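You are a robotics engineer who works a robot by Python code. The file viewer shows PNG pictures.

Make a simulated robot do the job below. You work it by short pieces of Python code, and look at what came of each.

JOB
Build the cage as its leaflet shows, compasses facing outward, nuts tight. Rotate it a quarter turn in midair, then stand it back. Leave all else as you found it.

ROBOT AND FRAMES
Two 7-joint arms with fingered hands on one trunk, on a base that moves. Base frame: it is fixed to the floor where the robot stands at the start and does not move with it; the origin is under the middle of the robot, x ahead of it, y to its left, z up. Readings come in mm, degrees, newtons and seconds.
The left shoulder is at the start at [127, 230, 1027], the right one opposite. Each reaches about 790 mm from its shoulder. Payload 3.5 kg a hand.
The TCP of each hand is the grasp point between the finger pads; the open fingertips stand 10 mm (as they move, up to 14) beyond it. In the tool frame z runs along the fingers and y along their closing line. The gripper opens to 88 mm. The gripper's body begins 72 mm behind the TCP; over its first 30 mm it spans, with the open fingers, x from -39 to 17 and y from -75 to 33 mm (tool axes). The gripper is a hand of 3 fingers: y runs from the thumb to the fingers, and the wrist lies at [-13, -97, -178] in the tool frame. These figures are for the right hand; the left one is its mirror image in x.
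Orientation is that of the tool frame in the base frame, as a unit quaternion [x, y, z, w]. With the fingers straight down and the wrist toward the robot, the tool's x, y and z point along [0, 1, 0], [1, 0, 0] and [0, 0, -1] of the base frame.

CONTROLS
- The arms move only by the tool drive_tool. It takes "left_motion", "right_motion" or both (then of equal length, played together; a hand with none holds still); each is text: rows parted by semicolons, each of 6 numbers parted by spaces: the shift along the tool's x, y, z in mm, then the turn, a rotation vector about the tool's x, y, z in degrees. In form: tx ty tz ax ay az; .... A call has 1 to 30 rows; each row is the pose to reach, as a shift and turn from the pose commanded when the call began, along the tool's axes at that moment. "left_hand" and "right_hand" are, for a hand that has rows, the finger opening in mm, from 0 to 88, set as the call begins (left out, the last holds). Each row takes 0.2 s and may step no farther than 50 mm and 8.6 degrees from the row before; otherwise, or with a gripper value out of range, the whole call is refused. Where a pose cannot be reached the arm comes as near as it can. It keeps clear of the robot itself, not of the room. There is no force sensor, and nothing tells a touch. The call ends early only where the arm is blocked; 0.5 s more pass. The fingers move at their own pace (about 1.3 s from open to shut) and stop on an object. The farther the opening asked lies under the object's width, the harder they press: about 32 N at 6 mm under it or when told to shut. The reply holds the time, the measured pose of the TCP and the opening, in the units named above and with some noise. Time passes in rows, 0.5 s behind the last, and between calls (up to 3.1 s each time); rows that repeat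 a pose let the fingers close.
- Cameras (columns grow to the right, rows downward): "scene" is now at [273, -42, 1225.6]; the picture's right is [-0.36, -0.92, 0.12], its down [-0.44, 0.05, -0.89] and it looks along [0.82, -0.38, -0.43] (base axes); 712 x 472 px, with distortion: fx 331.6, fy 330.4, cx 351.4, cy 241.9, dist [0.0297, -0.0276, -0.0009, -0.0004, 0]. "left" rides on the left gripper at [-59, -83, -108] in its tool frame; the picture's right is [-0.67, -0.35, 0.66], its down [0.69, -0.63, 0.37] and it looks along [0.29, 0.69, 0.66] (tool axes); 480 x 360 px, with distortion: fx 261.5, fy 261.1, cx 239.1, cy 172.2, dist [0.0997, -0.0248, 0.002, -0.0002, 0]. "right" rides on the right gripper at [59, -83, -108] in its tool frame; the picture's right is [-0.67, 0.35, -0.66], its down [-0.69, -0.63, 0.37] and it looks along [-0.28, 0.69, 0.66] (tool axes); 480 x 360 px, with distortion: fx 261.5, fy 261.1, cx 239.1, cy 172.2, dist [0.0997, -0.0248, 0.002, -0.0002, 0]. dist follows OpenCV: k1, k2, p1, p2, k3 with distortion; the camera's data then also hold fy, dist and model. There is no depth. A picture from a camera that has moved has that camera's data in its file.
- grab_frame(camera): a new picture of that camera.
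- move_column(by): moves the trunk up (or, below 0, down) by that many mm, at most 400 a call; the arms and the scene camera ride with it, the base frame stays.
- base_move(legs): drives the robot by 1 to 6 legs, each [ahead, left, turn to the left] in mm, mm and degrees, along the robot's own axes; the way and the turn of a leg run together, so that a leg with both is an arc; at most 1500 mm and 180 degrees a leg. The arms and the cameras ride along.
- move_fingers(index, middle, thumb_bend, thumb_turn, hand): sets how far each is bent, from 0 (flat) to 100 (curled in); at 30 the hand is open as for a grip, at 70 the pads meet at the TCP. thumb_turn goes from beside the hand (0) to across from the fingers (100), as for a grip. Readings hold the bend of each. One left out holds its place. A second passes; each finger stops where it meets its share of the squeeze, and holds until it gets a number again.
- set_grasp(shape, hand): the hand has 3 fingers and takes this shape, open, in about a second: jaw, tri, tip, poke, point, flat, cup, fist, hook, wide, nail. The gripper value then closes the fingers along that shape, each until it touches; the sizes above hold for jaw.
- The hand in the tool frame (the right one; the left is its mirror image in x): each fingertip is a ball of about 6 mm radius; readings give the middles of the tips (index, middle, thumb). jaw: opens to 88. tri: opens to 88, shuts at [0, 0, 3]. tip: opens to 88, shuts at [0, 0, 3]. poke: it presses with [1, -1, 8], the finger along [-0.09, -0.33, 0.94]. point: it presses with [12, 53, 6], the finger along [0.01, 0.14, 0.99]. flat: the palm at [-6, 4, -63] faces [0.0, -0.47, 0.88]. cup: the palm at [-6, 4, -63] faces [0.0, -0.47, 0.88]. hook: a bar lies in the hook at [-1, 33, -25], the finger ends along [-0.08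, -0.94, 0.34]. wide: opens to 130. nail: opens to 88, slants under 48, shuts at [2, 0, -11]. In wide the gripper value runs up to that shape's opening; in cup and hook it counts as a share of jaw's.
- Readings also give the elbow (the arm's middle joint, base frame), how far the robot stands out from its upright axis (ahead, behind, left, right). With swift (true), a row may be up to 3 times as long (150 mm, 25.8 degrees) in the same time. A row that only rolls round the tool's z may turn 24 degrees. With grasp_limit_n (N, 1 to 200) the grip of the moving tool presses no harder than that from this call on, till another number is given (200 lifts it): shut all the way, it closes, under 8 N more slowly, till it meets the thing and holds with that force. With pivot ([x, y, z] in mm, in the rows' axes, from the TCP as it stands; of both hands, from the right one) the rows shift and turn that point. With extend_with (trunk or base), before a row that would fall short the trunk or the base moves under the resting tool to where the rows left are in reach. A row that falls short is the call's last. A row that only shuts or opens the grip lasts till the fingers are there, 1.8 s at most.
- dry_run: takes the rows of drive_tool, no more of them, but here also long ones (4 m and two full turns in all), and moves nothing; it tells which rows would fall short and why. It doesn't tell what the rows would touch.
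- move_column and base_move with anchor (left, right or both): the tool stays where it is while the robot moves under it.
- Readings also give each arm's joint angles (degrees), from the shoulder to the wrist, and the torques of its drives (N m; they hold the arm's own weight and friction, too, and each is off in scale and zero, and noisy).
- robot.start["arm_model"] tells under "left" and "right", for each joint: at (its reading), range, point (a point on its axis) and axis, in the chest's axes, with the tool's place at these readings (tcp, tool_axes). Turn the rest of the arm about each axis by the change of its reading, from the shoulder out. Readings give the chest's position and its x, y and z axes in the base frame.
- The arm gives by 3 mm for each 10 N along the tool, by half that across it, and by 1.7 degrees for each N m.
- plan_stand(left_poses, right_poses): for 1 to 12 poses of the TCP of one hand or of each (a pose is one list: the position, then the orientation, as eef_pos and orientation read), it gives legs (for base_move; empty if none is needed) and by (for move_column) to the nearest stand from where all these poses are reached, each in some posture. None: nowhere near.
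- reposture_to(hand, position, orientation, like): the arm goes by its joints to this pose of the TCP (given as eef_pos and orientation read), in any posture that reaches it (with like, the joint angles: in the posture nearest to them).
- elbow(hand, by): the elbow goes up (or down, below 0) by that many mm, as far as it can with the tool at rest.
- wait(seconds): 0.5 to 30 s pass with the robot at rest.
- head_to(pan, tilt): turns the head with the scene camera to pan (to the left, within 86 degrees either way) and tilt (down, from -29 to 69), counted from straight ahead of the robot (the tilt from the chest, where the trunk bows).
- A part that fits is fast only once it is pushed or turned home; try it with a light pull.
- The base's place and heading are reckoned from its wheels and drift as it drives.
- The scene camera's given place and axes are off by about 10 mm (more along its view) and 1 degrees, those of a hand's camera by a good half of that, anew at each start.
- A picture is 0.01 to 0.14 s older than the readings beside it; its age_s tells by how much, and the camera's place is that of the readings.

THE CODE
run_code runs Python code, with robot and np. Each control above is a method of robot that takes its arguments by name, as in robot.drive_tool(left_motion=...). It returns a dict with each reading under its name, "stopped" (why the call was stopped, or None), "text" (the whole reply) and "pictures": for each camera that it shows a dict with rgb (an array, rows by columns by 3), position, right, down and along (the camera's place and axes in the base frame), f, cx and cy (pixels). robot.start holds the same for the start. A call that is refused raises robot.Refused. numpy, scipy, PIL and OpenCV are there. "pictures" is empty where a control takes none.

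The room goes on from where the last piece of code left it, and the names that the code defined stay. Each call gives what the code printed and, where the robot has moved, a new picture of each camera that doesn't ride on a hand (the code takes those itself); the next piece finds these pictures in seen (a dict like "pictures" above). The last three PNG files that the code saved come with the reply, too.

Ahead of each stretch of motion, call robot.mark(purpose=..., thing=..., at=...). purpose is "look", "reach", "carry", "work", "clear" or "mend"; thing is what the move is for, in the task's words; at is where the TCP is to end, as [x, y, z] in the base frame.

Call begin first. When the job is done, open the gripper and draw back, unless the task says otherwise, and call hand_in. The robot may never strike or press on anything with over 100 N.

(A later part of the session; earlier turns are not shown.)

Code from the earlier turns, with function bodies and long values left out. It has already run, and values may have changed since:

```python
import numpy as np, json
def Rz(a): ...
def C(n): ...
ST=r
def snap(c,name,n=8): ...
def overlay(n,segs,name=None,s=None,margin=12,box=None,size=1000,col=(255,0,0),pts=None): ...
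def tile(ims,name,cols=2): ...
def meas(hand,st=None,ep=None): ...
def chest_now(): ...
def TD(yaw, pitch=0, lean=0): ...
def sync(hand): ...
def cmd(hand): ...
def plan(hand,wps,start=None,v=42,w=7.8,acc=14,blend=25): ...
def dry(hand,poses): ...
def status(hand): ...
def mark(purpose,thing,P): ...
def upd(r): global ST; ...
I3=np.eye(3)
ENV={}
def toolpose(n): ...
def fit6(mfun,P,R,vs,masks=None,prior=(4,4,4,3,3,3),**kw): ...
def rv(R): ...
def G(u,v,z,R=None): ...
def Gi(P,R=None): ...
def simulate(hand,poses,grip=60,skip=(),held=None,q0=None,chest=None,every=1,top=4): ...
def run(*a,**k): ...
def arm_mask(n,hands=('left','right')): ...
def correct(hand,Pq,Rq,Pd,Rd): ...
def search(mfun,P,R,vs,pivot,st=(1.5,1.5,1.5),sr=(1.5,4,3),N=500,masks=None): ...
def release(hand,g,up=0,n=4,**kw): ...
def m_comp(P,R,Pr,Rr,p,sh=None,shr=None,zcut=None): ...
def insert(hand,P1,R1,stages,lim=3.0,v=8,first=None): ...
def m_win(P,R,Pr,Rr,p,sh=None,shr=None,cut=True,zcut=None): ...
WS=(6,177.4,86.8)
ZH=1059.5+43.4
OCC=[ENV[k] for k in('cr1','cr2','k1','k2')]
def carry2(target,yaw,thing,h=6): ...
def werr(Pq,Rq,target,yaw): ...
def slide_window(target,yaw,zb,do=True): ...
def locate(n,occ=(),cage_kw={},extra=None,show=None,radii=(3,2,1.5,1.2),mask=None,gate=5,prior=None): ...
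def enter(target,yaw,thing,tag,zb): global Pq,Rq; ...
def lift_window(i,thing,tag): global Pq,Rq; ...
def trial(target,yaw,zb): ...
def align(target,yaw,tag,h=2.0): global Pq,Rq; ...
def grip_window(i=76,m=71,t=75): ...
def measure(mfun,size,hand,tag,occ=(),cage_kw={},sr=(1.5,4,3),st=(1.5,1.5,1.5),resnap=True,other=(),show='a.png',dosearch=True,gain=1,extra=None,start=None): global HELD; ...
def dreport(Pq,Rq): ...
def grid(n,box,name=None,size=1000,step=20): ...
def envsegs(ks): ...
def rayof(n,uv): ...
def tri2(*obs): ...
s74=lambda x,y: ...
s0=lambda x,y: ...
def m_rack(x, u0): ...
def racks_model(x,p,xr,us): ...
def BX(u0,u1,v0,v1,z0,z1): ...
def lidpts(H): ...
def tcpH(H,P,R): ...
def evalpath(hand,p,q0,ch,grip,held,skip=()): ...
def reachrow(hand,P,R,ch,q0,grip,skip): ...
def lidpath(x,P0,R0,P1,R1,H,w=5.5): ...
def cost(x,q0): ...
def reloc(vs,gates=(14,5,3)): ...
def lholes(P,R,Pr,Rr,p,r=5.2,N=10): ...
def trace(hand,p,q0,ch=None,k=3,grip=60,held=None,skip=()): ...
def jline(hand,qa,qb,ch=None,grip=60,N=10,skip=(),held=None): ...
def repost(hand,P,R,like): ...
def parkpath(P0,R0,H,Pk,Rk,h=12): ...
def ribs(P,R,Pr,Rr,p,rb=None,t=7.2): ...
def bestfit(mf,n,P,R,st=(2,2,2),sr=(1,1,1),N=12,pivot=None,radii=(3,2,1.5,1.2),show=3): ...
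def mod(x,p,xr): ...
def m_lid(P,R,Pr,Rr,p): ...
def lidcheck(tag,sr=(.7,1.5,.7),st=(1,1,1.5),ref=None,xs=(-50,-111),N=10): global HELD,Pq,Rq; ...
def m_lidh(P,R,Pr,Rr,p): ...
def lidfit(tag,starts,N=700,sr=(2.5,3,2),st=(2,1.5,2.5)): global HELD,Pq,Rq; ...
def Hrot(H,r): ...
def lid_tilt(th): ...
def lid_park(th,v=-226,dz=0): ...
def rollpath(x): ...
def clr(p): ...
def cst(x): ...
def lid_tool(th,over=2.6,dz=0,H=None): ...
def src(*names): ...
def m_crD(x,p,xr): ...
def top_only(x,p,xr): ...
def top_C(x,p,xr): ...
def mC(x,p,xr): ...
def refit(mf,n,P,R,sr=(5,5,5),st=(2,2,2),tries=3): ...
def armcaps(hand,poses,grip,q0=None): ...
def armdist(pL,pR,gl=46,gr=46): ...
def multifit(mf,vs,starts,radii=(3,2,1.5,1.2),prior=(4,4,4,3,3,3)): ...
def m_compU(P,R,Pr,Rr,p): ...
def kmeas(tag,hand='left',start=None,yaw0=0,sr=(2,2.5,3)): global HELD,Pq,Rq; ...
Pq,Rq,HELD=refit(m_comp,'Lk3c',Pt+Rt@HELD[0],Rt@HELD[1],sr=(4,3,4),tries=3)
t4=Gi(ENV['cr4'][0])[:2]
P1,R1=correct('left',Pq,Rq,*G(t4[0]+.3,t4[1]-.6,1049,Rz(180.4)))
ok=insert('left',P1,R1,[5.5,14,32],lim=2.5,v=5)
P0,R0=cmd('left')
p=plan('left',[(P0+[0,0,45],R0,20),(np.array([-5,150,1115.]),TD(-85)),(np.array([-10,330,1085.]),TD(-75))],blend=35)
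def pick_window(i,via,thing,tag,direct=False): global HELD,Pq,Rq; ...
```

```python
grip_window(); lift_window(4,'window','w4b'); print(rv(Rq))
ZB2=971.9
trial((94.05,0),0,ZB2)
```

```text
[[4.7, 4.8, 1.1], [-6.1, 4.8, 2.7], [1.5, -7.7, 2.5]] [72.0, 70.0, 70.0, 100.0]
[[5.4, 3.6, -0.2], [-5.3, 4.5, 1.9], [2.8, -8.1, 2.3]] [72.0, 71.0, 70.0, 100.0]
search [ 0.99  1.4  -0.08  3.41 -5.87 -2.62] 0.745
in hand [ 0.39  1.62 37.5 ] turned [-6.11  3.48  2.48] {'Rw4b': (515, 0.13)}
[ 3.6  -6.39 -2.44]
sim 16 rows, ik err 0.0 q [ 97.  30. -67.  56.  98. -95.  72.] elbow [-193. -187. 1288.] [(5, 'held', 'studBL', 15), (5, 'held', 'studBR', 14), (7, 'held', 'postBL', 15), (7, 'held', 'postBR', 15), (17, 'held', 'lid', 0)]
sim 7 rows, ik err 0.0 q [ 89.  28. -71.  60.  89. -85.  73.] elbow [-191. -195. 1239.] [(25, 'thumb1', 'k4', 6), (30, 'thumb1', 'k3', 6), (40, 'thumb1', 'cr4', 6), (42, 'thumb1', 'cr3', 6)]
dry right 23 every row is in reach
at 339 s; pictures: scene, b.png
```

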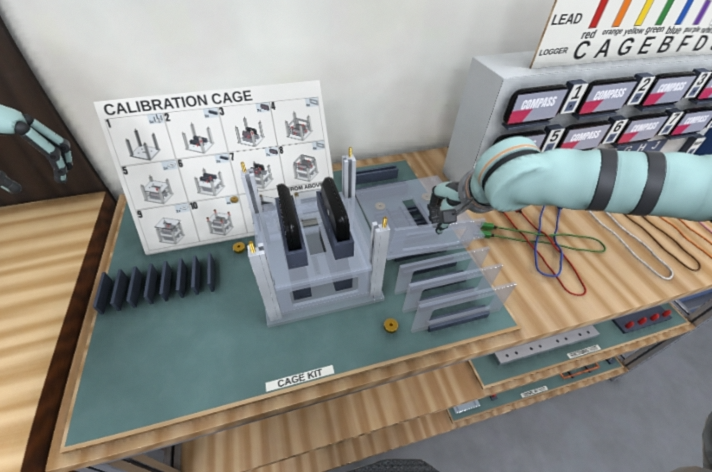

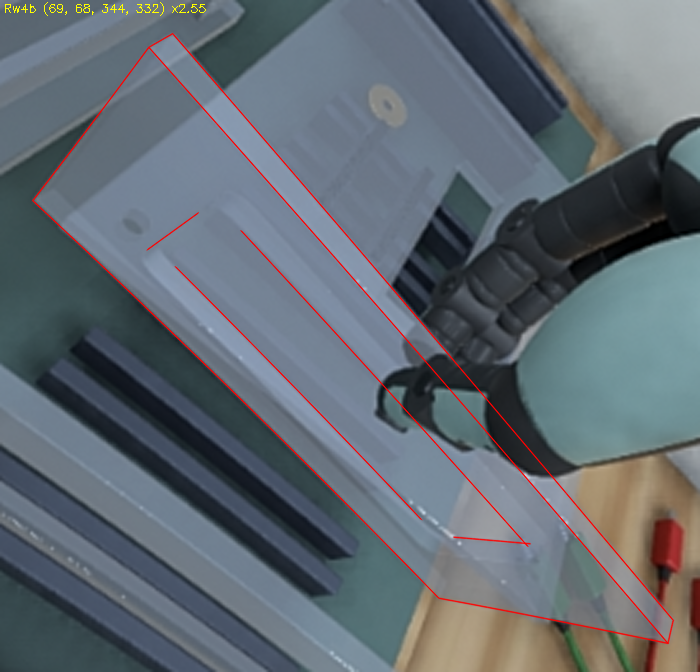

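```python
tg=(94.05,0); carry2(tg,0,'window',h=7)
Pq,Rq=measure(m_win,WS,'right','w4c',OCC,sr=(3,3,4)); a,l,z=werr(Pq,Rq,tg,0); print('  across',a,'along %.2f'%l,'height',z-1059.5)
```

```text
sim 16 rows, ik err 0.0 q [ 97.  30. -67.  56.  98. -95.  72.] elbow [-193. -187. 1288.] [(5, 'held', 'studBL', 15), (5, 'held', 'studBR', 14), (8, 'held', 'postBL', 15), (8, 'held', 'postBR', 15), (17, 'held', 'lid', 0), (25, 'held', 'k3', 15)]
dry right 16 every row is in reach
t=343.5 right at [  97.47    3.65 1149.  ] meas-cmd [ 0.51 -0.78  0.47] [-0.01 -0.13  0.1 ] grip 0.1 q [ 98.  31. -68.  59.  99. -95.  74.] elbow [-192. -194. 1292.]
[[5.4, 3.6, -0.2], [-5.8, 3.5, 2.5], [2.8, -8.1, 2.3]] [72.0, 71.0, 70.0, 100.0]
search [-0.61 -0.65  0.78  0.63 -3.8  -0.21] 0.674
search [ 0.13 -0.02 -0.48  0.08 -3.53 -0.69] 0.768
  cand [ 0.36  2.24 38.54] [-0.07 -0.57  1.28] 467 0.31
  cand [ 0.35  3.66 36.99] [-3.83  0.39  0.52] 520 0.24
  cand [ 0.35  3.66 36.98] [-3.83  0.39  0.52] 521 0.24
part in cage [  96.84    0.26 1112.43] [ 0.37 -3.95 -0.38] | res {'Rw4c': 0.19, 'Sw4c': 0.18, 'Rw4c#': 0.31, 'Sw4c#': 0.19} map [105, 270] | dv [[1.4, 0.7, 0.2, -0.0, 0.0, -0.0], [0.1, 0.1, -0.2, -0.0, 0.0, -0.0]]
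in hand [ 0.35  3.64 36.97] turned [-3.82  0.37  0.52]
  across [6.34 5.21] along 0.53 height [10.22  9.03]
at 344 s; pictures: scene, a.png
```

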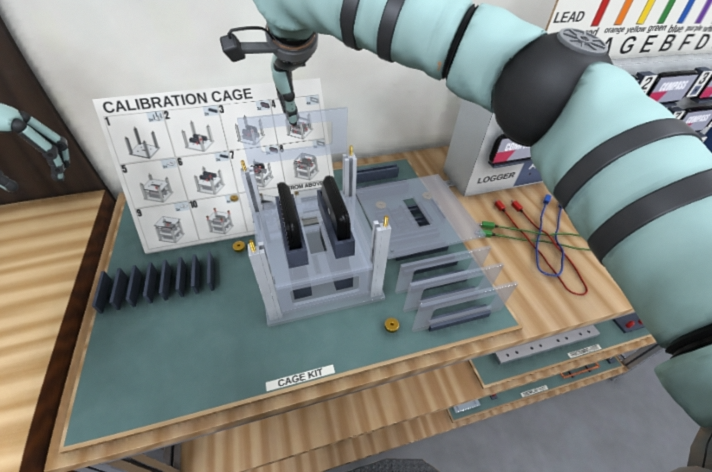

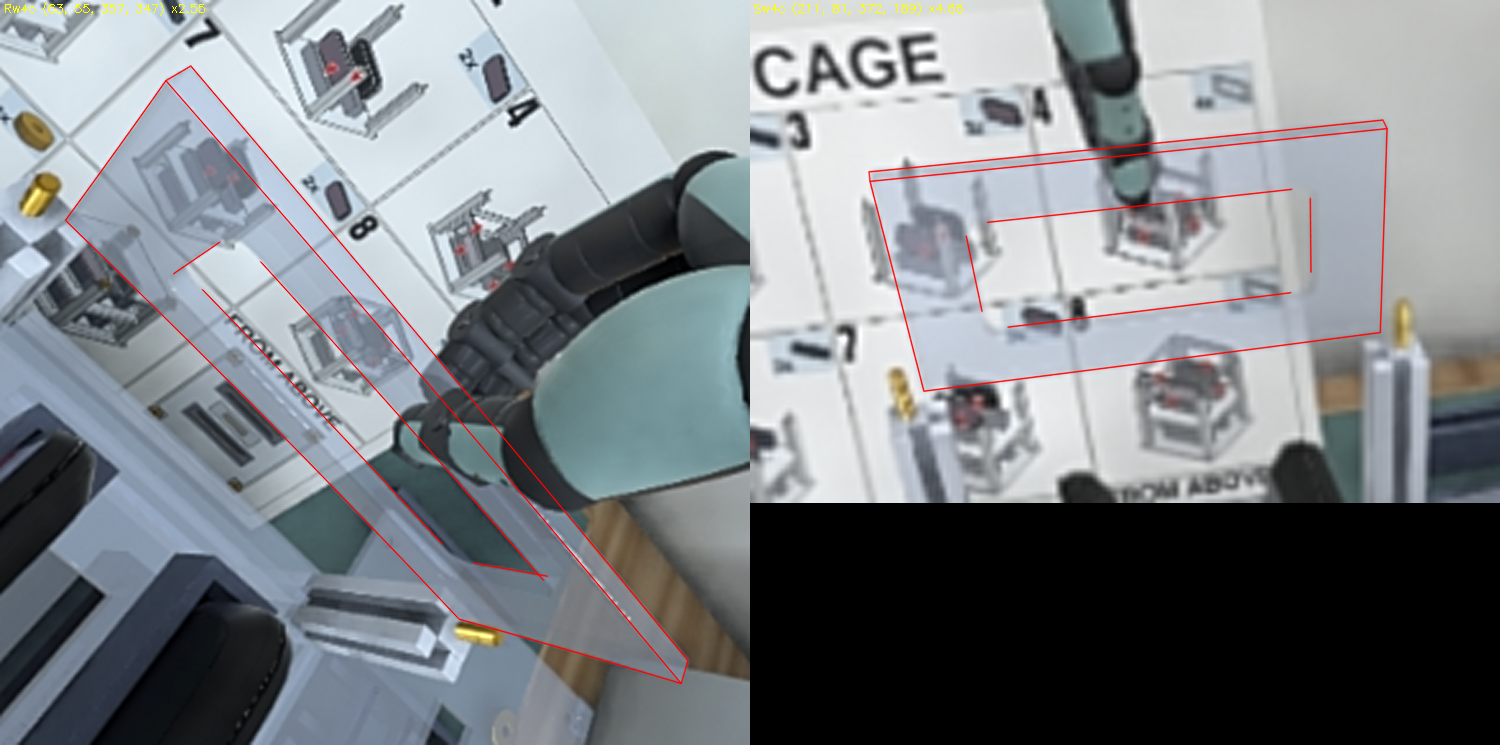

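```python
ok=align(tg,0,'w4d'); print(ok)
```

```text
t=344.6 right at [  96.12    4.11 1141.7 ] meas-cmd [-0.45 -0.3   0.77] [-0.03  0.26  0.05] grip 0.1 q [ 99.  28. -68.  52. 102. -98.  70.] elbow [-193. -181. 1289.]
[[5.4, 3.6, -0.2], [-5.8, 3.5, 2.5], [2.8, -8.1, 2.3]] [72.0, 71.0, 70.0, 100.0]
search [ 0.02  0.18 -0.28 -0.12 -0.29 -0.17] 0.662
search [-0.06 -0.08  0.01  0.13  0.02 -0.06] 0.72
  cand [ 0.4   3.71 36.94] [-0.25  0.19 -0.09] 515 0.23
  cand [ 0.4   3.72 36.94] [-0.25  0.18 -0.09] 515 0.24
  cand [ 0.4   3.71 36.94] [-0.25  0.19 -0.09] 516 0.22
part in cage [  94.      0.08 1104.03] [0.28 0.12 0.01] | res {'Rw4d': 0.2, 'Sw4d': 0.17, 'Rw4d#': 0.2, 'Sw4d#': 0.18} map [112, 255] | dv [[-0.3, 0.3, 0.0, -0.0, -0.0, -0.1], [0.2, 0.1, -0.1, -0.0, 0.0, -0.0]]
in hand [ 0.41  3.78 37.05] turned [-0.19  0.07 -0.01]
  across [-0.17 -0.12] along 0.29 height [1.56 0.7 ]
True
at 345 s; pictures: scene, a.png
```

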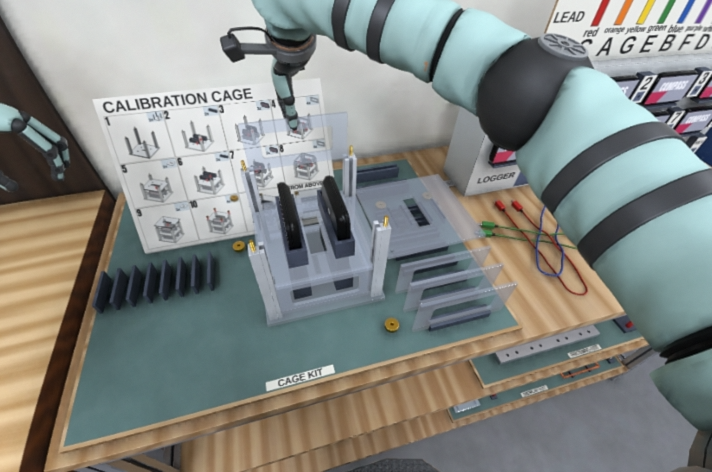

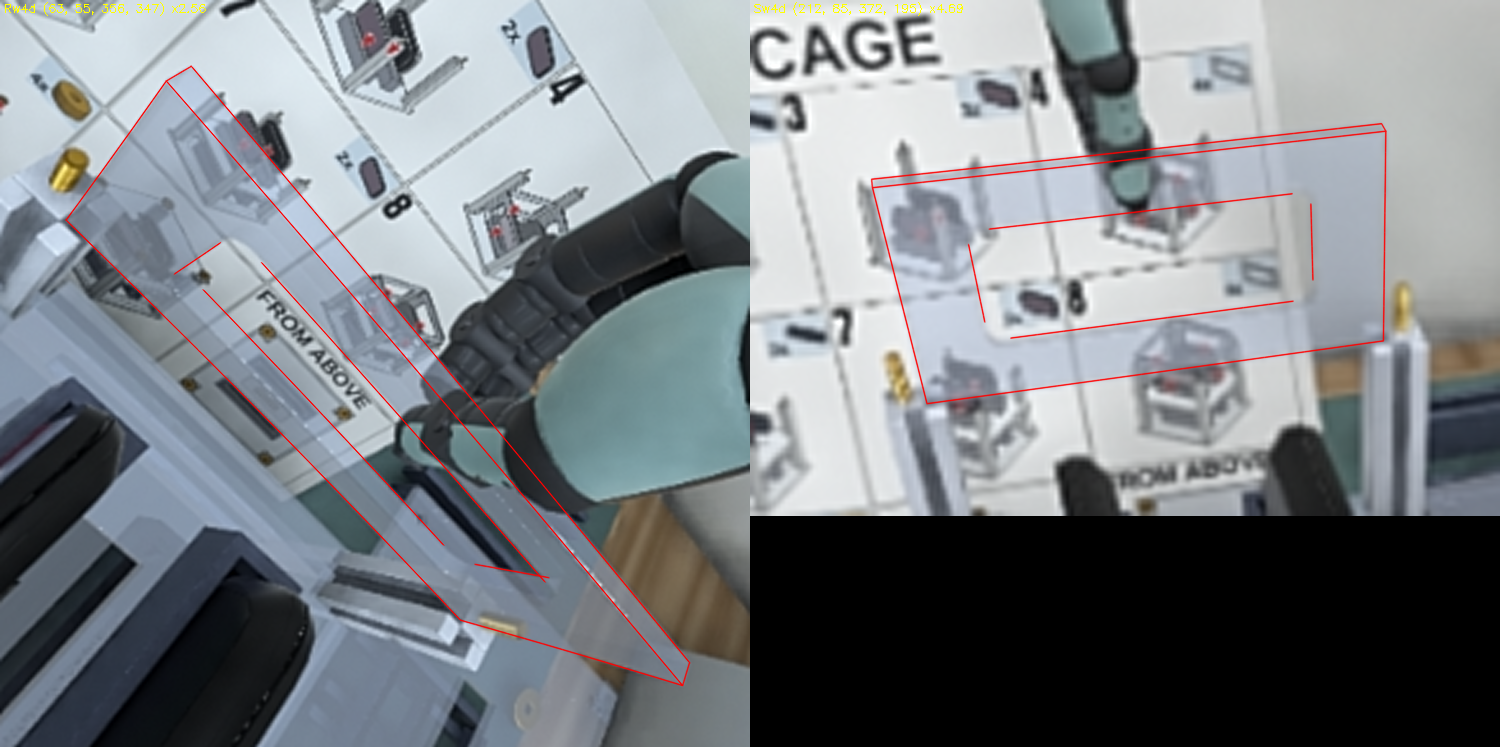

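```python
def finish_window(tg,yaw,tag,name):
    global Pq,Rq
    slide_window(tg,yaw,ZB2)
    Pq,Rq=measure(m_win,WS,'right',tag,OCC,sr=(1,1,1),st=(.7,.7,1.5)); a,l,z=werr(Pq,Rq,tg,yaw); print('  across',a,'along %.2f'%l,'bottom',z)
    ENV[name]=(*G(tg[0],tg[1],ZB2+43.4,Rz(yaw)),np.array(WS,float))
if enter(tg,0,'window','w4e',ZB2): finish_window(tg,0,'w4f','wB2')
```

```text
t=345.6 right at [  98.43    4.94 1135.3 ] meas-cmd [1.89 0.45 0.51] [0.25 0.38 0.06] grip 0.1 q [ 98.  28. -68.  53. 102. -97.  70.] elbow [-190. -182. 1287.]
search [-0.25  0.13  0.38 -0.18 -0.31  0.06] 0.653
search [-0.17  0.21  0.04 -0.03 -0.4  -0.05] 0.716
  cand [ 0.35  3.7  36.91] [-0.14  0.05 -0.04] 516 0.24
  cand [ 0.34  3.7  36.9 ] [-0.14  0.04 -0.04] 516 0.24
  cand [ 0.35  3.7  36.91] [-0.14  0.04 -0.04] 516 0.25
part in cage [  94.2     0.52 1097.52] [ 0.24 -0.06  0.  ] | res {'Rw4e_in': 0.24, 'Sw4e_in': 0.17, 'Rw4e_in#': 0.21, 'Sw4e_in#': 0.18} map [119, 262] | dv [[0.5, -0.2, -0.6, -0.1, -0.0, -0.0], [0.2, 0.1, -0.2, -0.0, 0.0, -0.0]]
in hand [ 0.36  3.74 36.93] turned [-0.09 -0.02  0.  ]
  across [0.19 0.2 ] along 0.70 height [-5.   -5.76]
sim 7 rows, ik err 0.0 q [ 90.  26. -71.  54.  93. -88.  70.] elbow [-188. -182. 1241.] [(25, 'thumb1', 'k4', 6), (30, 'thumb1', 'k3', 4), (38, 'thumb1', 'cr4', 6), (40, 'thumb1', 'cr3', 6)]
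halfway give [-0.3  -0.83 -1.09] [(38, 'thumb1', 'k4'), (40, 'thumb1', 'k3'), (74, 'idx1', 'postBL')]
t=347.9 right at [  95.38    3.79 1053.7 ] meas-cmd [-1.05 -0.33  2.63] [-0.25 -0.21  0.15] grip 0.1 q [ 90.  27. -70.  57.  93. -89.  71.] elbow [-187. -190. 1241.]
[(25, 'thumb1', 'k4'), (29, 'thumb1', 'k3'), (40, 'thumb1', 'cr4')] [[5.1, 3.2, -0.7], [-5.8, 3.5, 2.5], [2.8, -8.1, 2.3]]
search [ 0.21 -0.27  0.68  0.66  0.54  0.87] 0.539
search [-0.56 -0.82  0.23 -1.64  0.64 -1.62] 0.566
  cand [ 0.76  2.14 34.61] [-0.82  1.44 -0.77] 416 0.18
  cand [ 0.95  3.19 35.7 ] [ 0.57  1.3  -1.77] 426 0.31
  cand [-2.82 -0.53 33.32] [0.58 0.43 0.04] 480 0.16
part in cage [  90.33   -4.22 1019.92] [-0.06  0.23 -0.18] | res {'Rw4f': 0.18, 'Sw4f': 0.57, 'Rw4f#': 0.31, 'Sw4f#': 0.18} map [51, 237] | dv [[0.5, -0.4, -0.7, -0.0, 0.1, -0.1], [0.1, -0.0, -0.2, -0.0, 0.0, -0.0]]
in hand [-2.78 -0.41 33.51] turned [0.63 0.39 0.08]
  across [-3.61 -4.18] along -4.27 bottom [976.42 976.62]
at 348 s; pictures: scene, a.png
```

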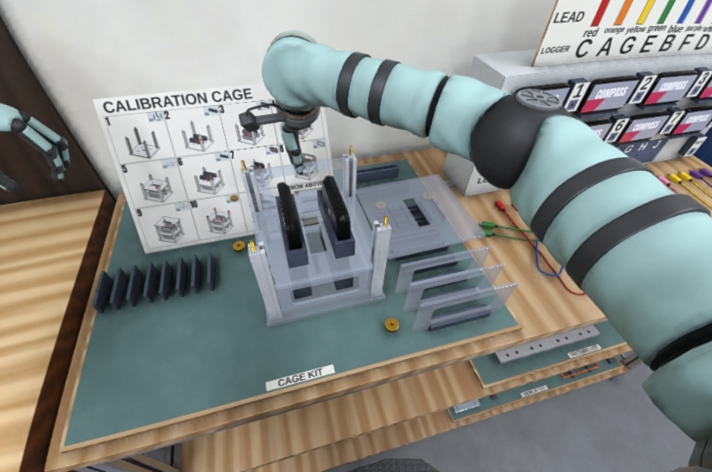

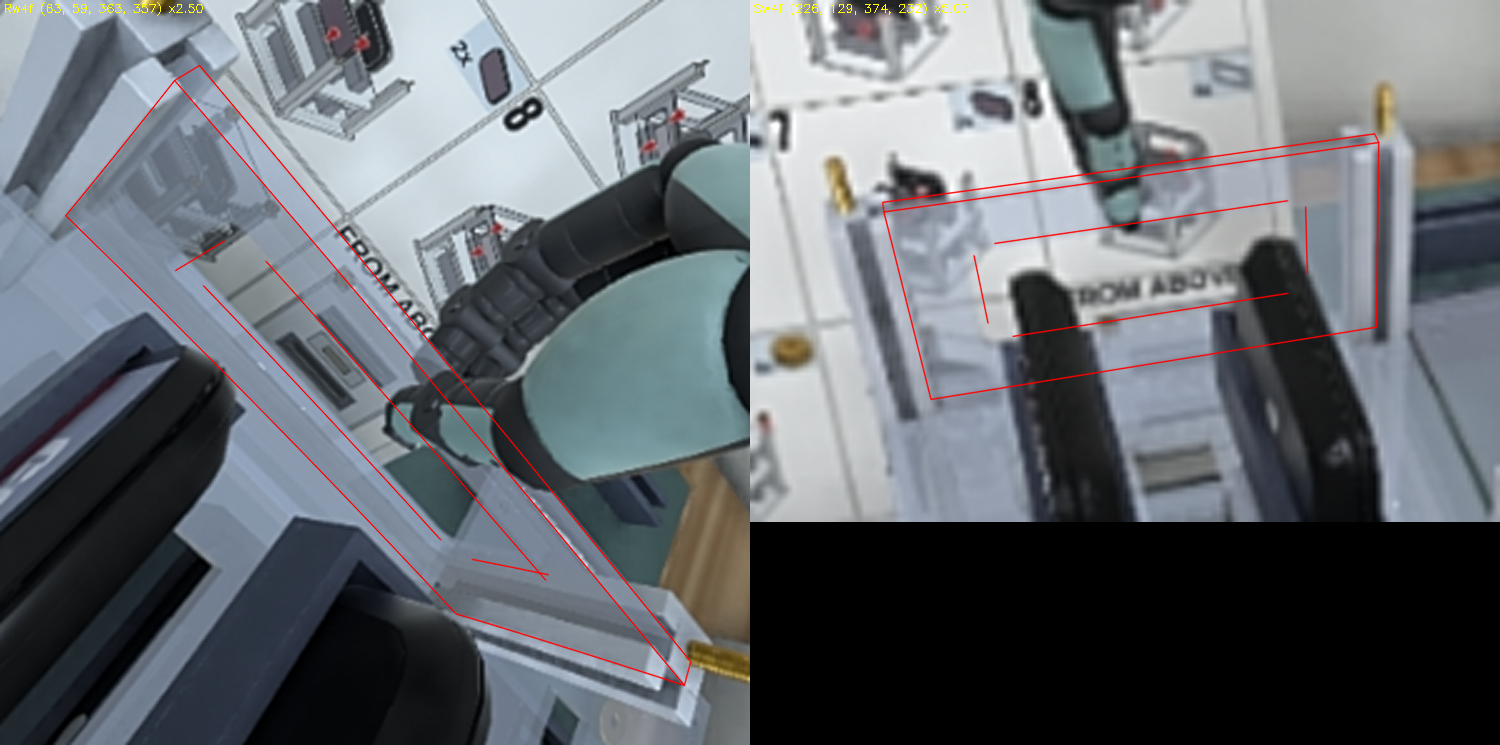

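```python
def seatcheck(name,tag,hand='right'):
    n=hand[0].upper()+tag; s='S'+tag; snap(hand,n); snap('scene',s); locate(s,OCC); w=ENV[name][:2]
    tile([overlay(v,m_win(*w,*w,C(v)),size=750,margin=20) for v in(n,s)],'a.png',2)
mark('clear','window',cmd('right')[0]); release('right',24,up=1.5,n=3); seatcheck('wB2','w4g')
P0,R0=cmd('right')
pick_window(3,[(P0+[0,0,45],TD(0),20),(np.array([20,-130,1125.]),TD(0)),(np.array([-85,-218,1070.]),TD(0))],'window','w3a')
```

```text
t=348.9 right at [  95.63    3.36 1054.1 ] meas-cmd [-0.8  -0.77  1.53] [-0.25 -0.21  0.15] grip 20.7 q [ 90.  27. -70.  56.  93. -89.  71.] elbow [-187. -190. 1241.]
locate Sw4g [ 0.09  0.09 -0.15 -0.02  0.03 -0.02] map pts 240 {'Sw4g': (1046, 0.18)}
sim 17 rows, ik err 0.0 q [ 54.  83. -70. 124.  57. -64.  91.] elbow [-369. -442. 1226.] [(6, 'thumb1', 'wB2', 0), (12, 'thumb1', 'win2', 16), (22, 'thumb1', 'k4', 0), (23, 'idx1', 'wB2', 2)]
dry right 17 every row is in reach
t=353.5 right at [ -98.85 -221.47  949.1 ] meas-cmd [-0.17  1.29  0.2 ] [-0.07  0.25  0.1 ] grip 25.2 q [ 56.  83. -71. 125.  57. -64.  92.] elbow [-366. -444. 1231.]
search [ 0.18  0.15  0.77  0.11 -0.32  0.06] 0.789
window in tool [-1.87 -3.03 38.19] [ 0.17 -0.22  0.23]
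at 354 s; pictures: scene, a.png, b.png
```

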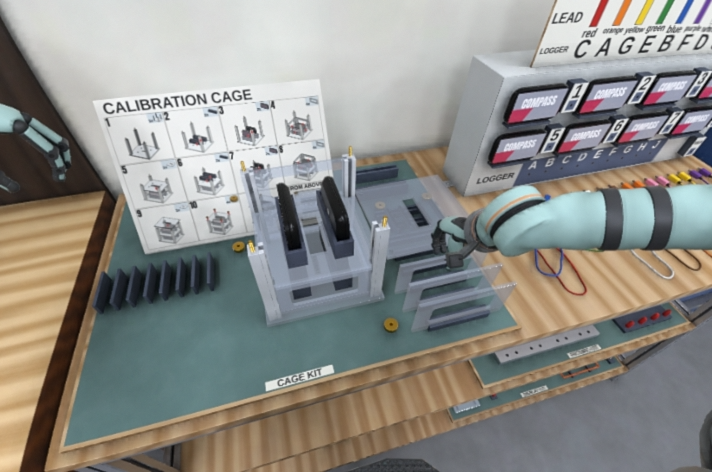

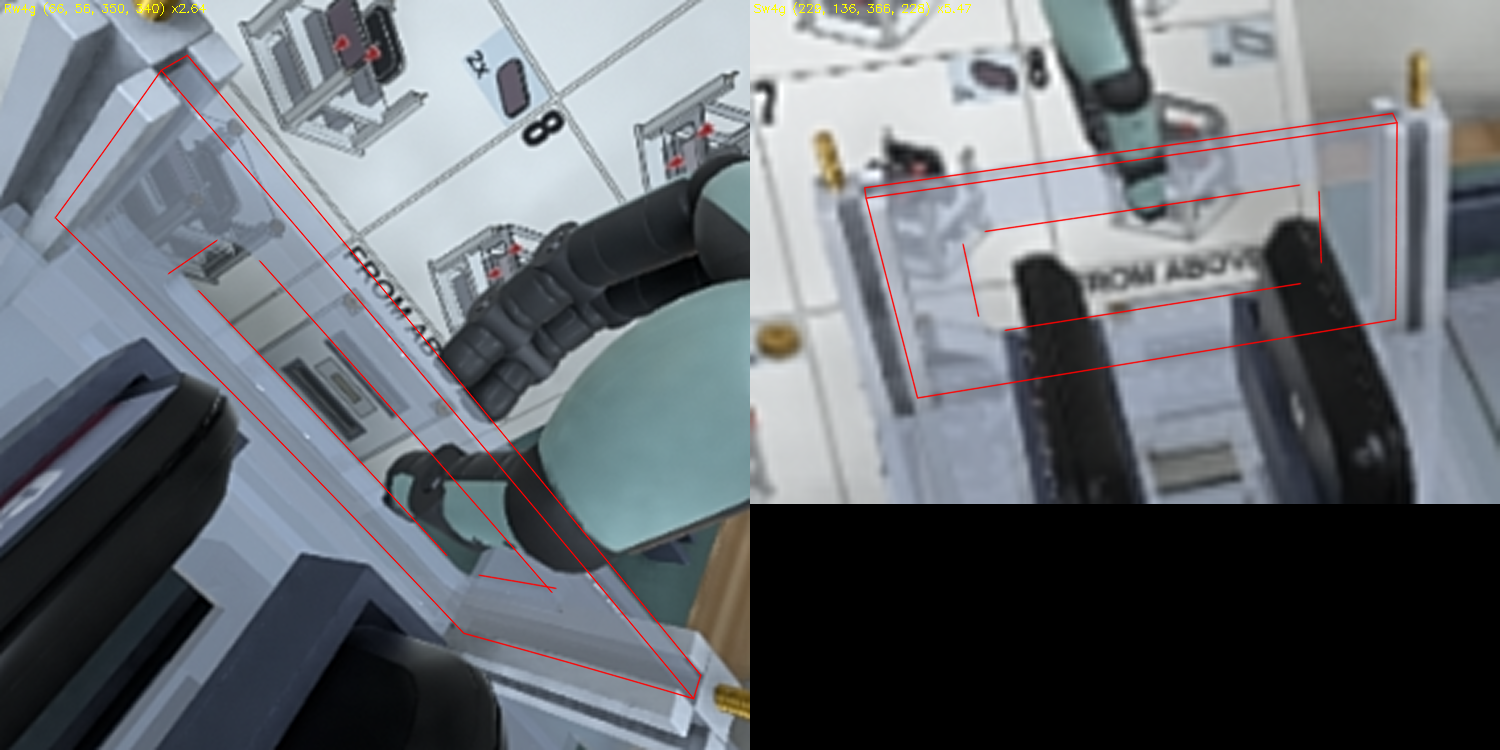

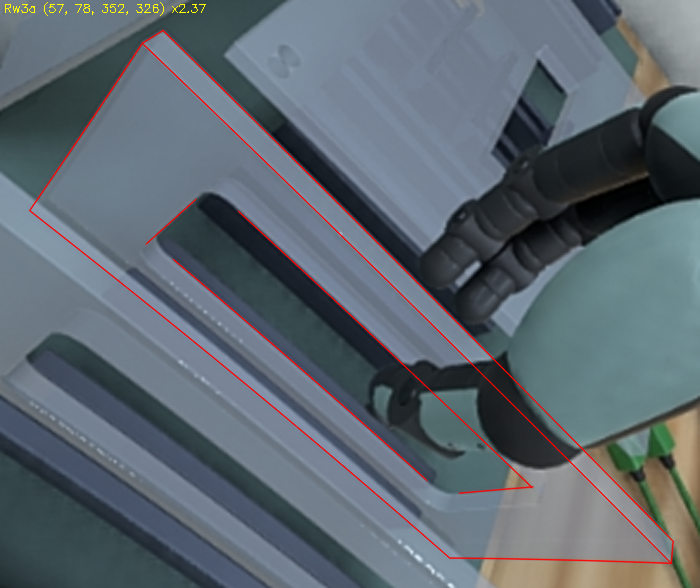

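```python
grip_window(); lift_window(3,'window','w3b'); print(rv(Rq))
tg=(0,94.05); trial(tg,90,ZB2)
```

```text
[[5.0, 4.3, 0.1], [-11.1, 5.6, 1.8], [0.3, -7.5, 3.0]] [72.0, 70.0, 70.0, 100.0]
[[5.2, 4.2, -0.4], [-11.2, 2.7, 0.9], [2.1, -8.6, 2.7]] [72.0, 71.0, 70.0, 100.0]
search [ -0.22  -1.49   0.51  -2.39 -11.73  -8.07] 0.79
in hand [-3.96  4.57 37.77] turned [-12.    -3.21   8.78] {'Rw3b': (525, 0.12)}
[ -3.07 -12.22  -8.56]
sim 24 rows, ik err 0.0 q [  99.   16.  -57.   38.  140. -112.  -16.] elbow [-194. -118. 1280.] [(5, 'held', 'studFL', 22), (6, 'held', 'studBL', 22), (7, 'held', 'postBL', 23), (7, 'held', 'postFL', 23), (8, 'held', 'wB2', 23)]
sim 7 rows, ik err 0.0 q [  89.   15.  -59.   44.  131. -102.  -22.] elbow [-191. -131. 1225.] [(30, 'thumb1', 'k4', 6), (45, 'thumb1', 'cr4', 6), (64, 'idx0', 'postFL', 6), (68, 'idx1', 'postFL', 5)]
dry right 30 every row is in reach
at 356 s; pictures: scene, b.png
```

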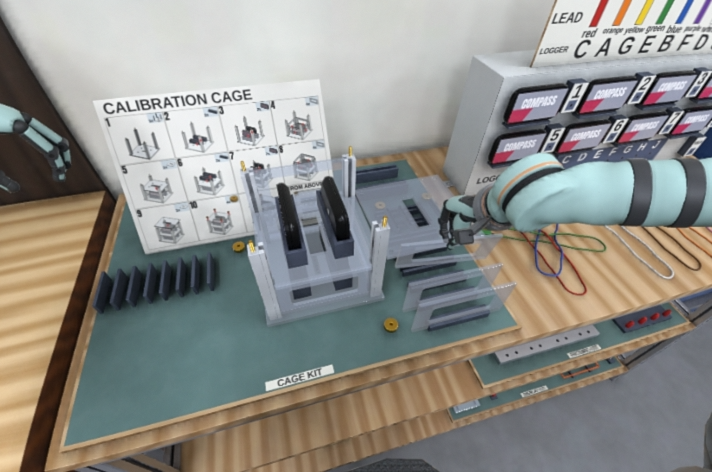

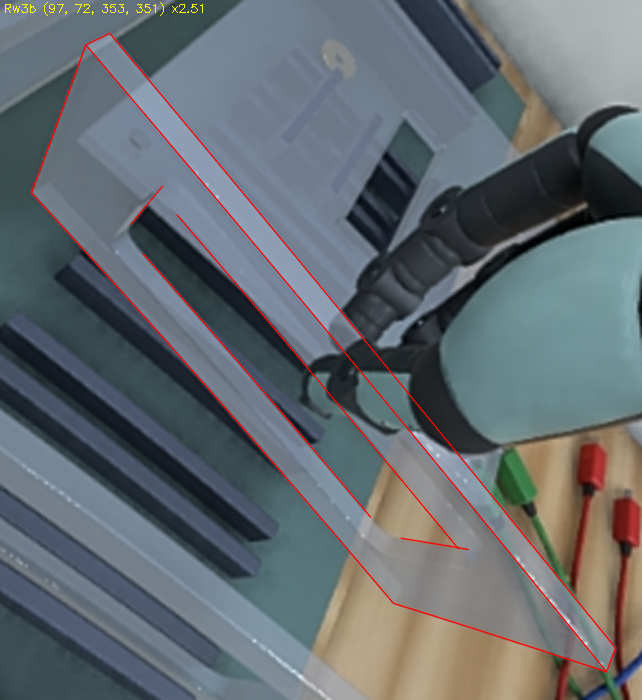

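```python
carry2(tg,90,'window',h=24)
Pq,Rq=measure(m_win,WS,'right','w3c',OCC,sr=(3,3,4)); a,l,z=werr(Pq,Rq,tg,90); print('  across',a,'along %.2f'%l,'height',z-1059.5)
```

```text
sim 23 rows, ik err 0.0 q [ 101.   15.  -57.   36.  142. -115.  -15.] elbow [-197. -112. 1291.] [(6, 'held', 'studFL', 22), (7, 'held', 'studBL', 22), (22, 'held', 'studFR', 8), (25, 'held', 'postBL', 22), (25, 'held', 'postFL', 22), (25, 'held', 'wB2', 22)]
dry right 23 every row is in reach
t=361.3 right at [  -0.2    99.54 1165.1 ] meas-cmd [ 1.4  -0.07 -1.11] [-0.15 -0.02 -0.08] grip 0.0 q [ 100.   16.  -56.   39.  141. -115.  -14.] elbow [-194. -120. 1291.]
[[5.2, 4.2, -0.4], [-9.3, -0.4, -0.6], [5.7, -7.5, 3.5]] [72.0, 73.0, 70.0, 98.0]
search [-1.91 -0.56 -1.16 -1.14 -0.69 -9.65] 0.699
search [ -2.54  -0.15  -2.26  -1.59  -0.96 -10.01] 0.75
  cand [-3.27  3.32 35.75] [-0.37 -0.54 -0.06] 236 0.35
  cand [-1.65  3.36 39.76] [0.7  2.03 9.55] 519 0.12
  cand [-1.64  3.37 39.77] [0.7  2.03 9.56] 520 0.13
part in cage [  -0.31   92.89 1125.44] [-1.17  1.06 80.29] | res {'Rw3c': 0.1, 'Sw3c': 0.18, 'Rw3c#': 0.18, 'Sw3c#': 0.18} map [55, 225] | dv [[1.9, 0.3, 0.2, -0.0, 0.1, -0.1], [0.2, 0.1, -0.1, -0.0, 0.0, -0.0]]
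in hand [-1.67  3.24 39.62] turned [0.64 2.13 9.44]
  across [ 12.71 -17.23] along 0.35 height [22.26 22.85]
at 361 s; pictures: scene, a.png
```

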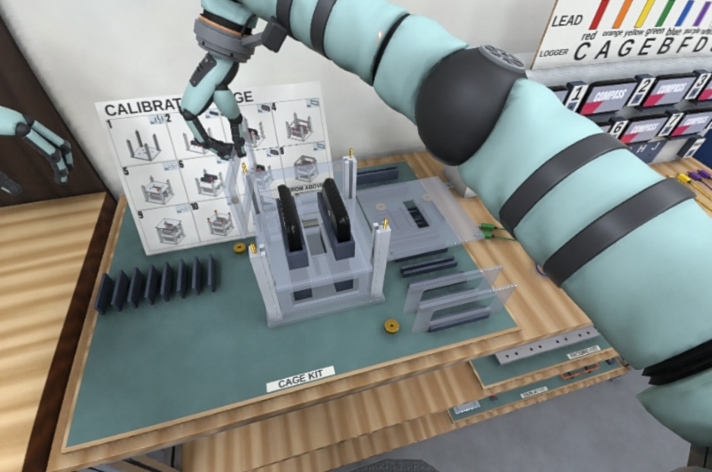

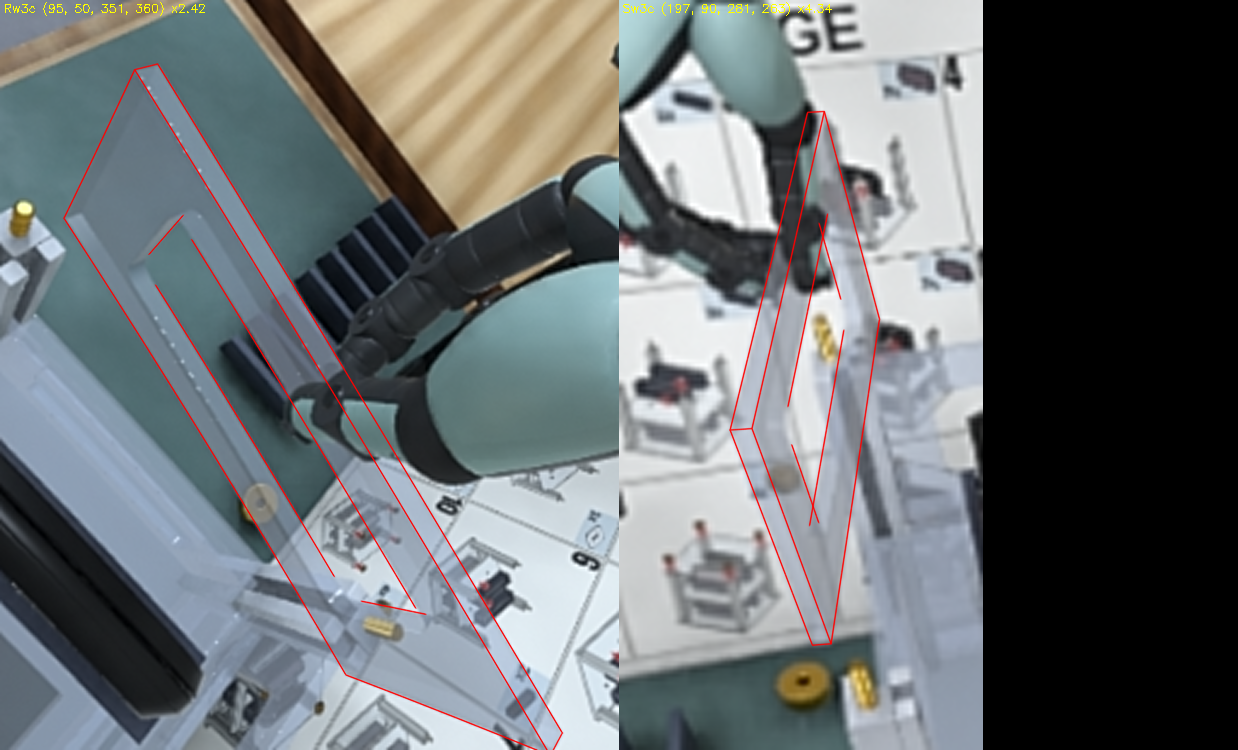

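```python
def align2(target,yaw,tag,h=2.5):
    global Pq,Rq
    z=Gi(Pq)[2]; P1,R1=correct('right',Pq,Rq,*G(target[0],target[1],max(z-2,ZH+h),Rz(yaw))); P2=P1-[0,0,max(z-2,ZH+h)-ZH-h]
    p=plan('right',[(P1,R1),(P2,R1)],v=10,w=2.5,blend=5); assert dry('right',p); run(right=p); print(ST['right_fingertips'],ST['right_bend'])
    Pq,Rq=measure(m_win,WS,'right',tag,OCC,sr=(2,2,3),st=(1,1,1))
    a,l,z=werr(Pq,Rq,target,yaw); print('  across',a,'along %.2f'%l,'height',z-1059.5); return np.abs(a).max()<1.6 and abs(l)<2
print(align2(tg,90,'w3d',3))
```

```text
dry right 6 every row is in reach
t=362.9 right at [  -1.9    97.93 1147.7 ] meas-cmd [-0.03 -1.54  0.93] [-0.18  0.21  0.1 ] grip 0.0 q [  99.   14.  -54.   35.  143. -119.  -23.] elbow [-191. -109. 1278.]
[[5.2, 4.2, -0.4], [-9.3, -0.4, -0.6], [5.7, -7.5, 3.5]] [72.0, 73.0, 70.0, 98.0]
search [-0.47  0.06  0.16 -0.13 -0.27 -0.57] 0.713
search [-0.21 -0.11  0.34  0.03 -0.36 -0.43] 0.822
  cand [-1.6   3.42 39.93] [ 0.28 -0.21  0.6 ] 517 0.17
  cand [-1.58  3.44 39.94] [ 0.29 -0.24  0.63] 518 0.14
  cand [-1.58  3.46 39.97] [ 0.3  -0.24  0.64] 518 0.13
part in cage [  -1.54   92.65 1107.49] [ 0.03  0.16 89.96] | res {'Rw3d': 0.19, 'Sw3d': 0.22, 'Rw3d#': 0.17, 'Sw3d#': 0.19} map [53, 231] | dv [[1.2, 1.7, 0.4, -0.0, -0.0, -0.1], [0.1, 0.1, -0.1, -0.0, 0.0, -0.0]]
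in hand [-1.75  3.19 39.67] turned [0.13 0.   0.35]
  across [-1.4  -1.53] along 1.63 height [4.77 4.4 ]
True
at 363 s; pictures: scene, a.png
```

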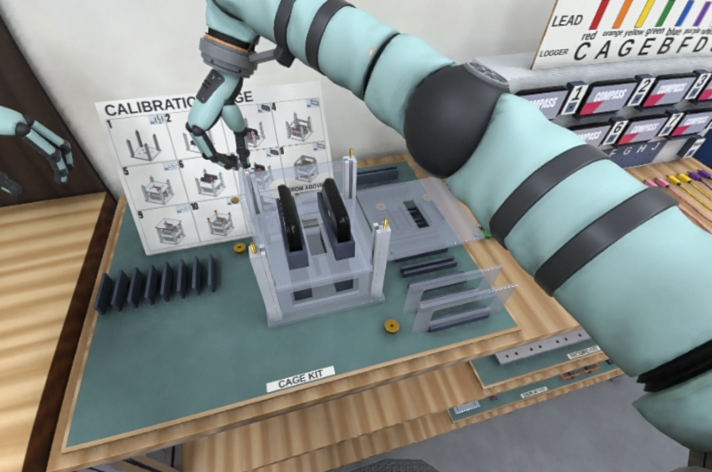

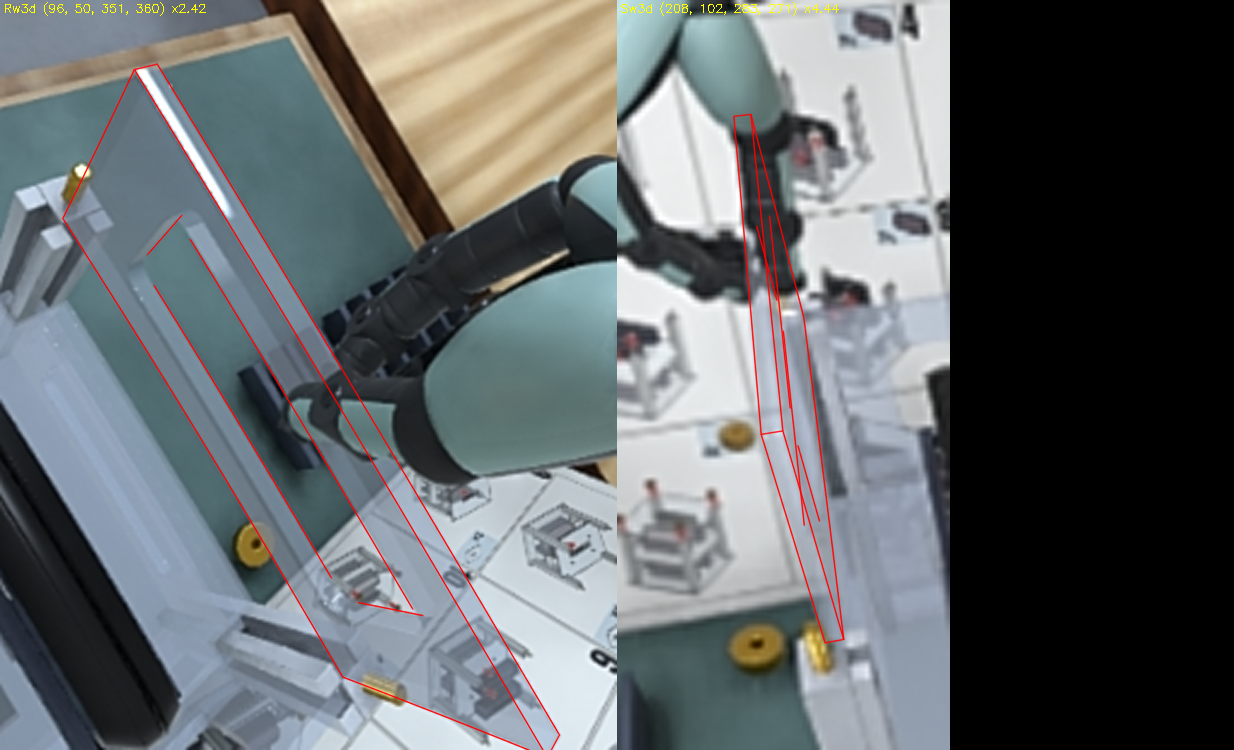

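```python
def finish_window(tg,yaw,tag,name):
    slide_window(tg,yaw,ZB2)
    Pt,Rt=meas('right'); print('bottom by the hand',Gi(Pt+Rt@HELD[0])[2]-43.4)
    ENV[name]=(*G(tg[0],tg[1],ZB2+43.4,Rz(yaw)),np.array(WS,float)); seatcheck(name,tag)
if enter(tg,90,'window','w3e',ZB2): finish_window(tg,90,'w3f','wL2')
```

```text
t=363.9 right at [  -0.17   99.73 1138.9 ] meas-cmd [ 0.25 -1.08  1.71] [-0.03  0.35  0.03] grip 0.0 q [  98.   13.  -54.   34.  142. -118.  -24.] elbow [-195. -107. 1275.]
search [-0.08  0.11 -0.07 -0.27  0.03 -0.04] 0.709
search [-0.01 -0.17  0.38 -0.17  0.07  0.08] 0.823
  cand [-1.49  3.37 39.99] [ 0.37 -0.23  0.27] 517 0.13
  cand [-1.48  3.39 40.02] [ 0.38 -0.24  0.27] 518 0.13
  cand [-1.47  3.36 39.97] [ 0.37 -0.25  0.29] 518 0.14
part in cage [  -0.8    94.9  1097.76] [-0.24  0.22 89.9 ] | res {'Rw3e_in': 0.19, 'Sw3e_in': 0.26, 'Rw3e_in#': 0.18, 'Sw3e_in#': 0.18} map [52, 226] | dv [[1.2, 1.1, -0.0, -0.0, 0.0, -0.1], [0.0, 0.1, -0.2, -0.0, 0.0, -0.0]]
in hand [-1.71  3.14 39.77] turned [ 0.21 -0.02  0.03]
  across [0.78 0.47] along 0.79 height [-5.17 -5.12]
sim 7 rows, ik err 0.0 q [  89.   12.  -55.   37.  133. -108.  -32.] elbow [-193. -114. 1224.] [(30, 'thumb1', 'k4', 6), (44, 'thumb1', 'cr4', 6), (63, 'idx0', 'postFL', 5), (68, 'mid1', 'deck', 6)]
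halfway give [ 0.89 -0.62 -1.8 ] [(43, 'thumb1', 'k4'), (74, 'idx1', 'postFL'), (75, 'mid1', 'postBL')]
t=366.1 right at [   0.86   99.11 1054.9 ] meas-cmd [ 0.48 -0.67  1.65] [-0.14 -0.33  0.1 ] grip 0.0 q [  89.   13.  -54.   40.  132. -108.  -30.] elbow [-195. -118. 1224.]
[(30, 'thumb1', 'k4'), (45, 'thumb1', 'cr4'), (63, 'idx0', 'postFL')] [[5.2, 4.2, -0.4], [-9.3, -0.4, -0.6], [6.5, -9.1, 3.4]]
bottom by the hand 970.5603634024085
locate Sw3f [ 0.23 -0.04 -0.02 -0.03  0.02 -0.02] map pts 193 {'Sw3f': (915, 0.19)}
at 366 s; pictures: scene, a.png
```

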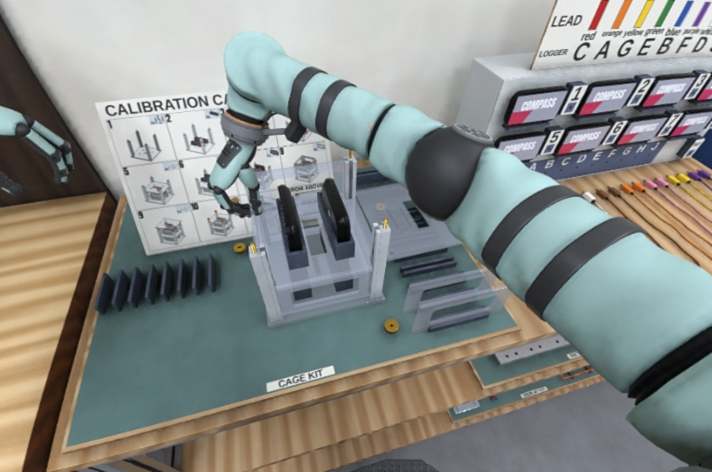

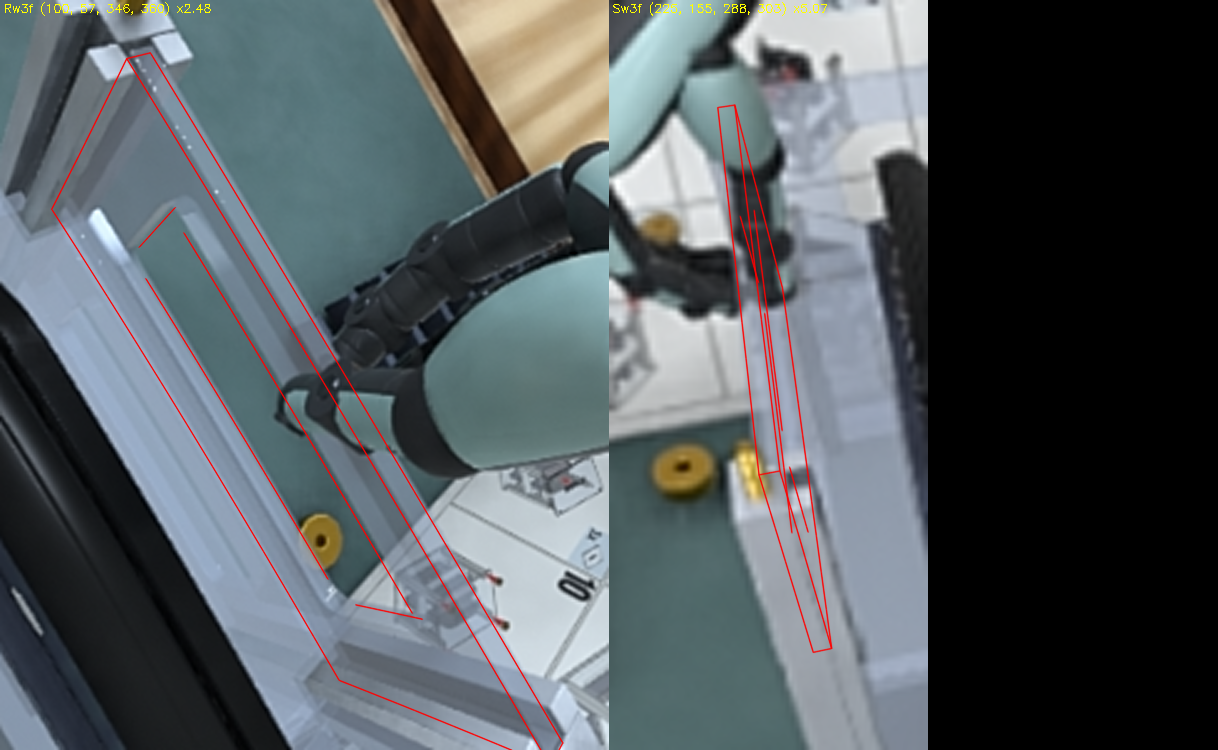

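```python
mark('clear','window',cmd('right')[0]); release('right',24,up=1.5,n=3)
P0,R0=cmd('right')
pick_window(2,[(P0+[0,0,45],R0,20),(np.array([-50,-40,1135.]),TD(55)),(np.array([-130,-205,1085.]),TD(8))],'window','w2a'); print(ST['right_fingertips'])
```

```text
t=367.1 right at [   1.45   99.84 1052.7 ] meas-cmd [ 1.07  0.06 -2.05] [-0.26 -0.23 -0.02] grip 21.3 q [  88.   13.  -54.   40.  132. -108.  -30.] elbow [-191. -123. 1223.]
sim 23 rows, ik err 0.0 q [ 41.  85. -59. 133.  54. -68.  94.] elbow [-400. -455. 1218.] [(6, 'thumb1', 'wL2', 0), (12, 'thumb1', 'win1', 22), (18, 'idx1', 'wL2', 1), (25, 'thumb1', 'k4', 0)]
dry right 23 every row is in reach
t=372.8 right at [-140.39 -221.87  949.6 ] meas-cmd [0.48 1.18 0.7 ] [ 0.25  0.07 -0.06] grip 24.0 q [ 39.  85. -57. 133.  55. -70.  94.] elbow [-404. -458. 1212.]
search [-0.7   0.27 -0.04 -0.11 -0.13 -0.06] 0.764
window in tool [-0.93 -2.56 37.91] [ 0.18 -0.11  0.12]
[[4.8, 17.7, 2.2], [-8.5, 18.5, 3.3], [-0.1, -19.2, 2.7]]
at 373 s; pictures: scene, b.png
```

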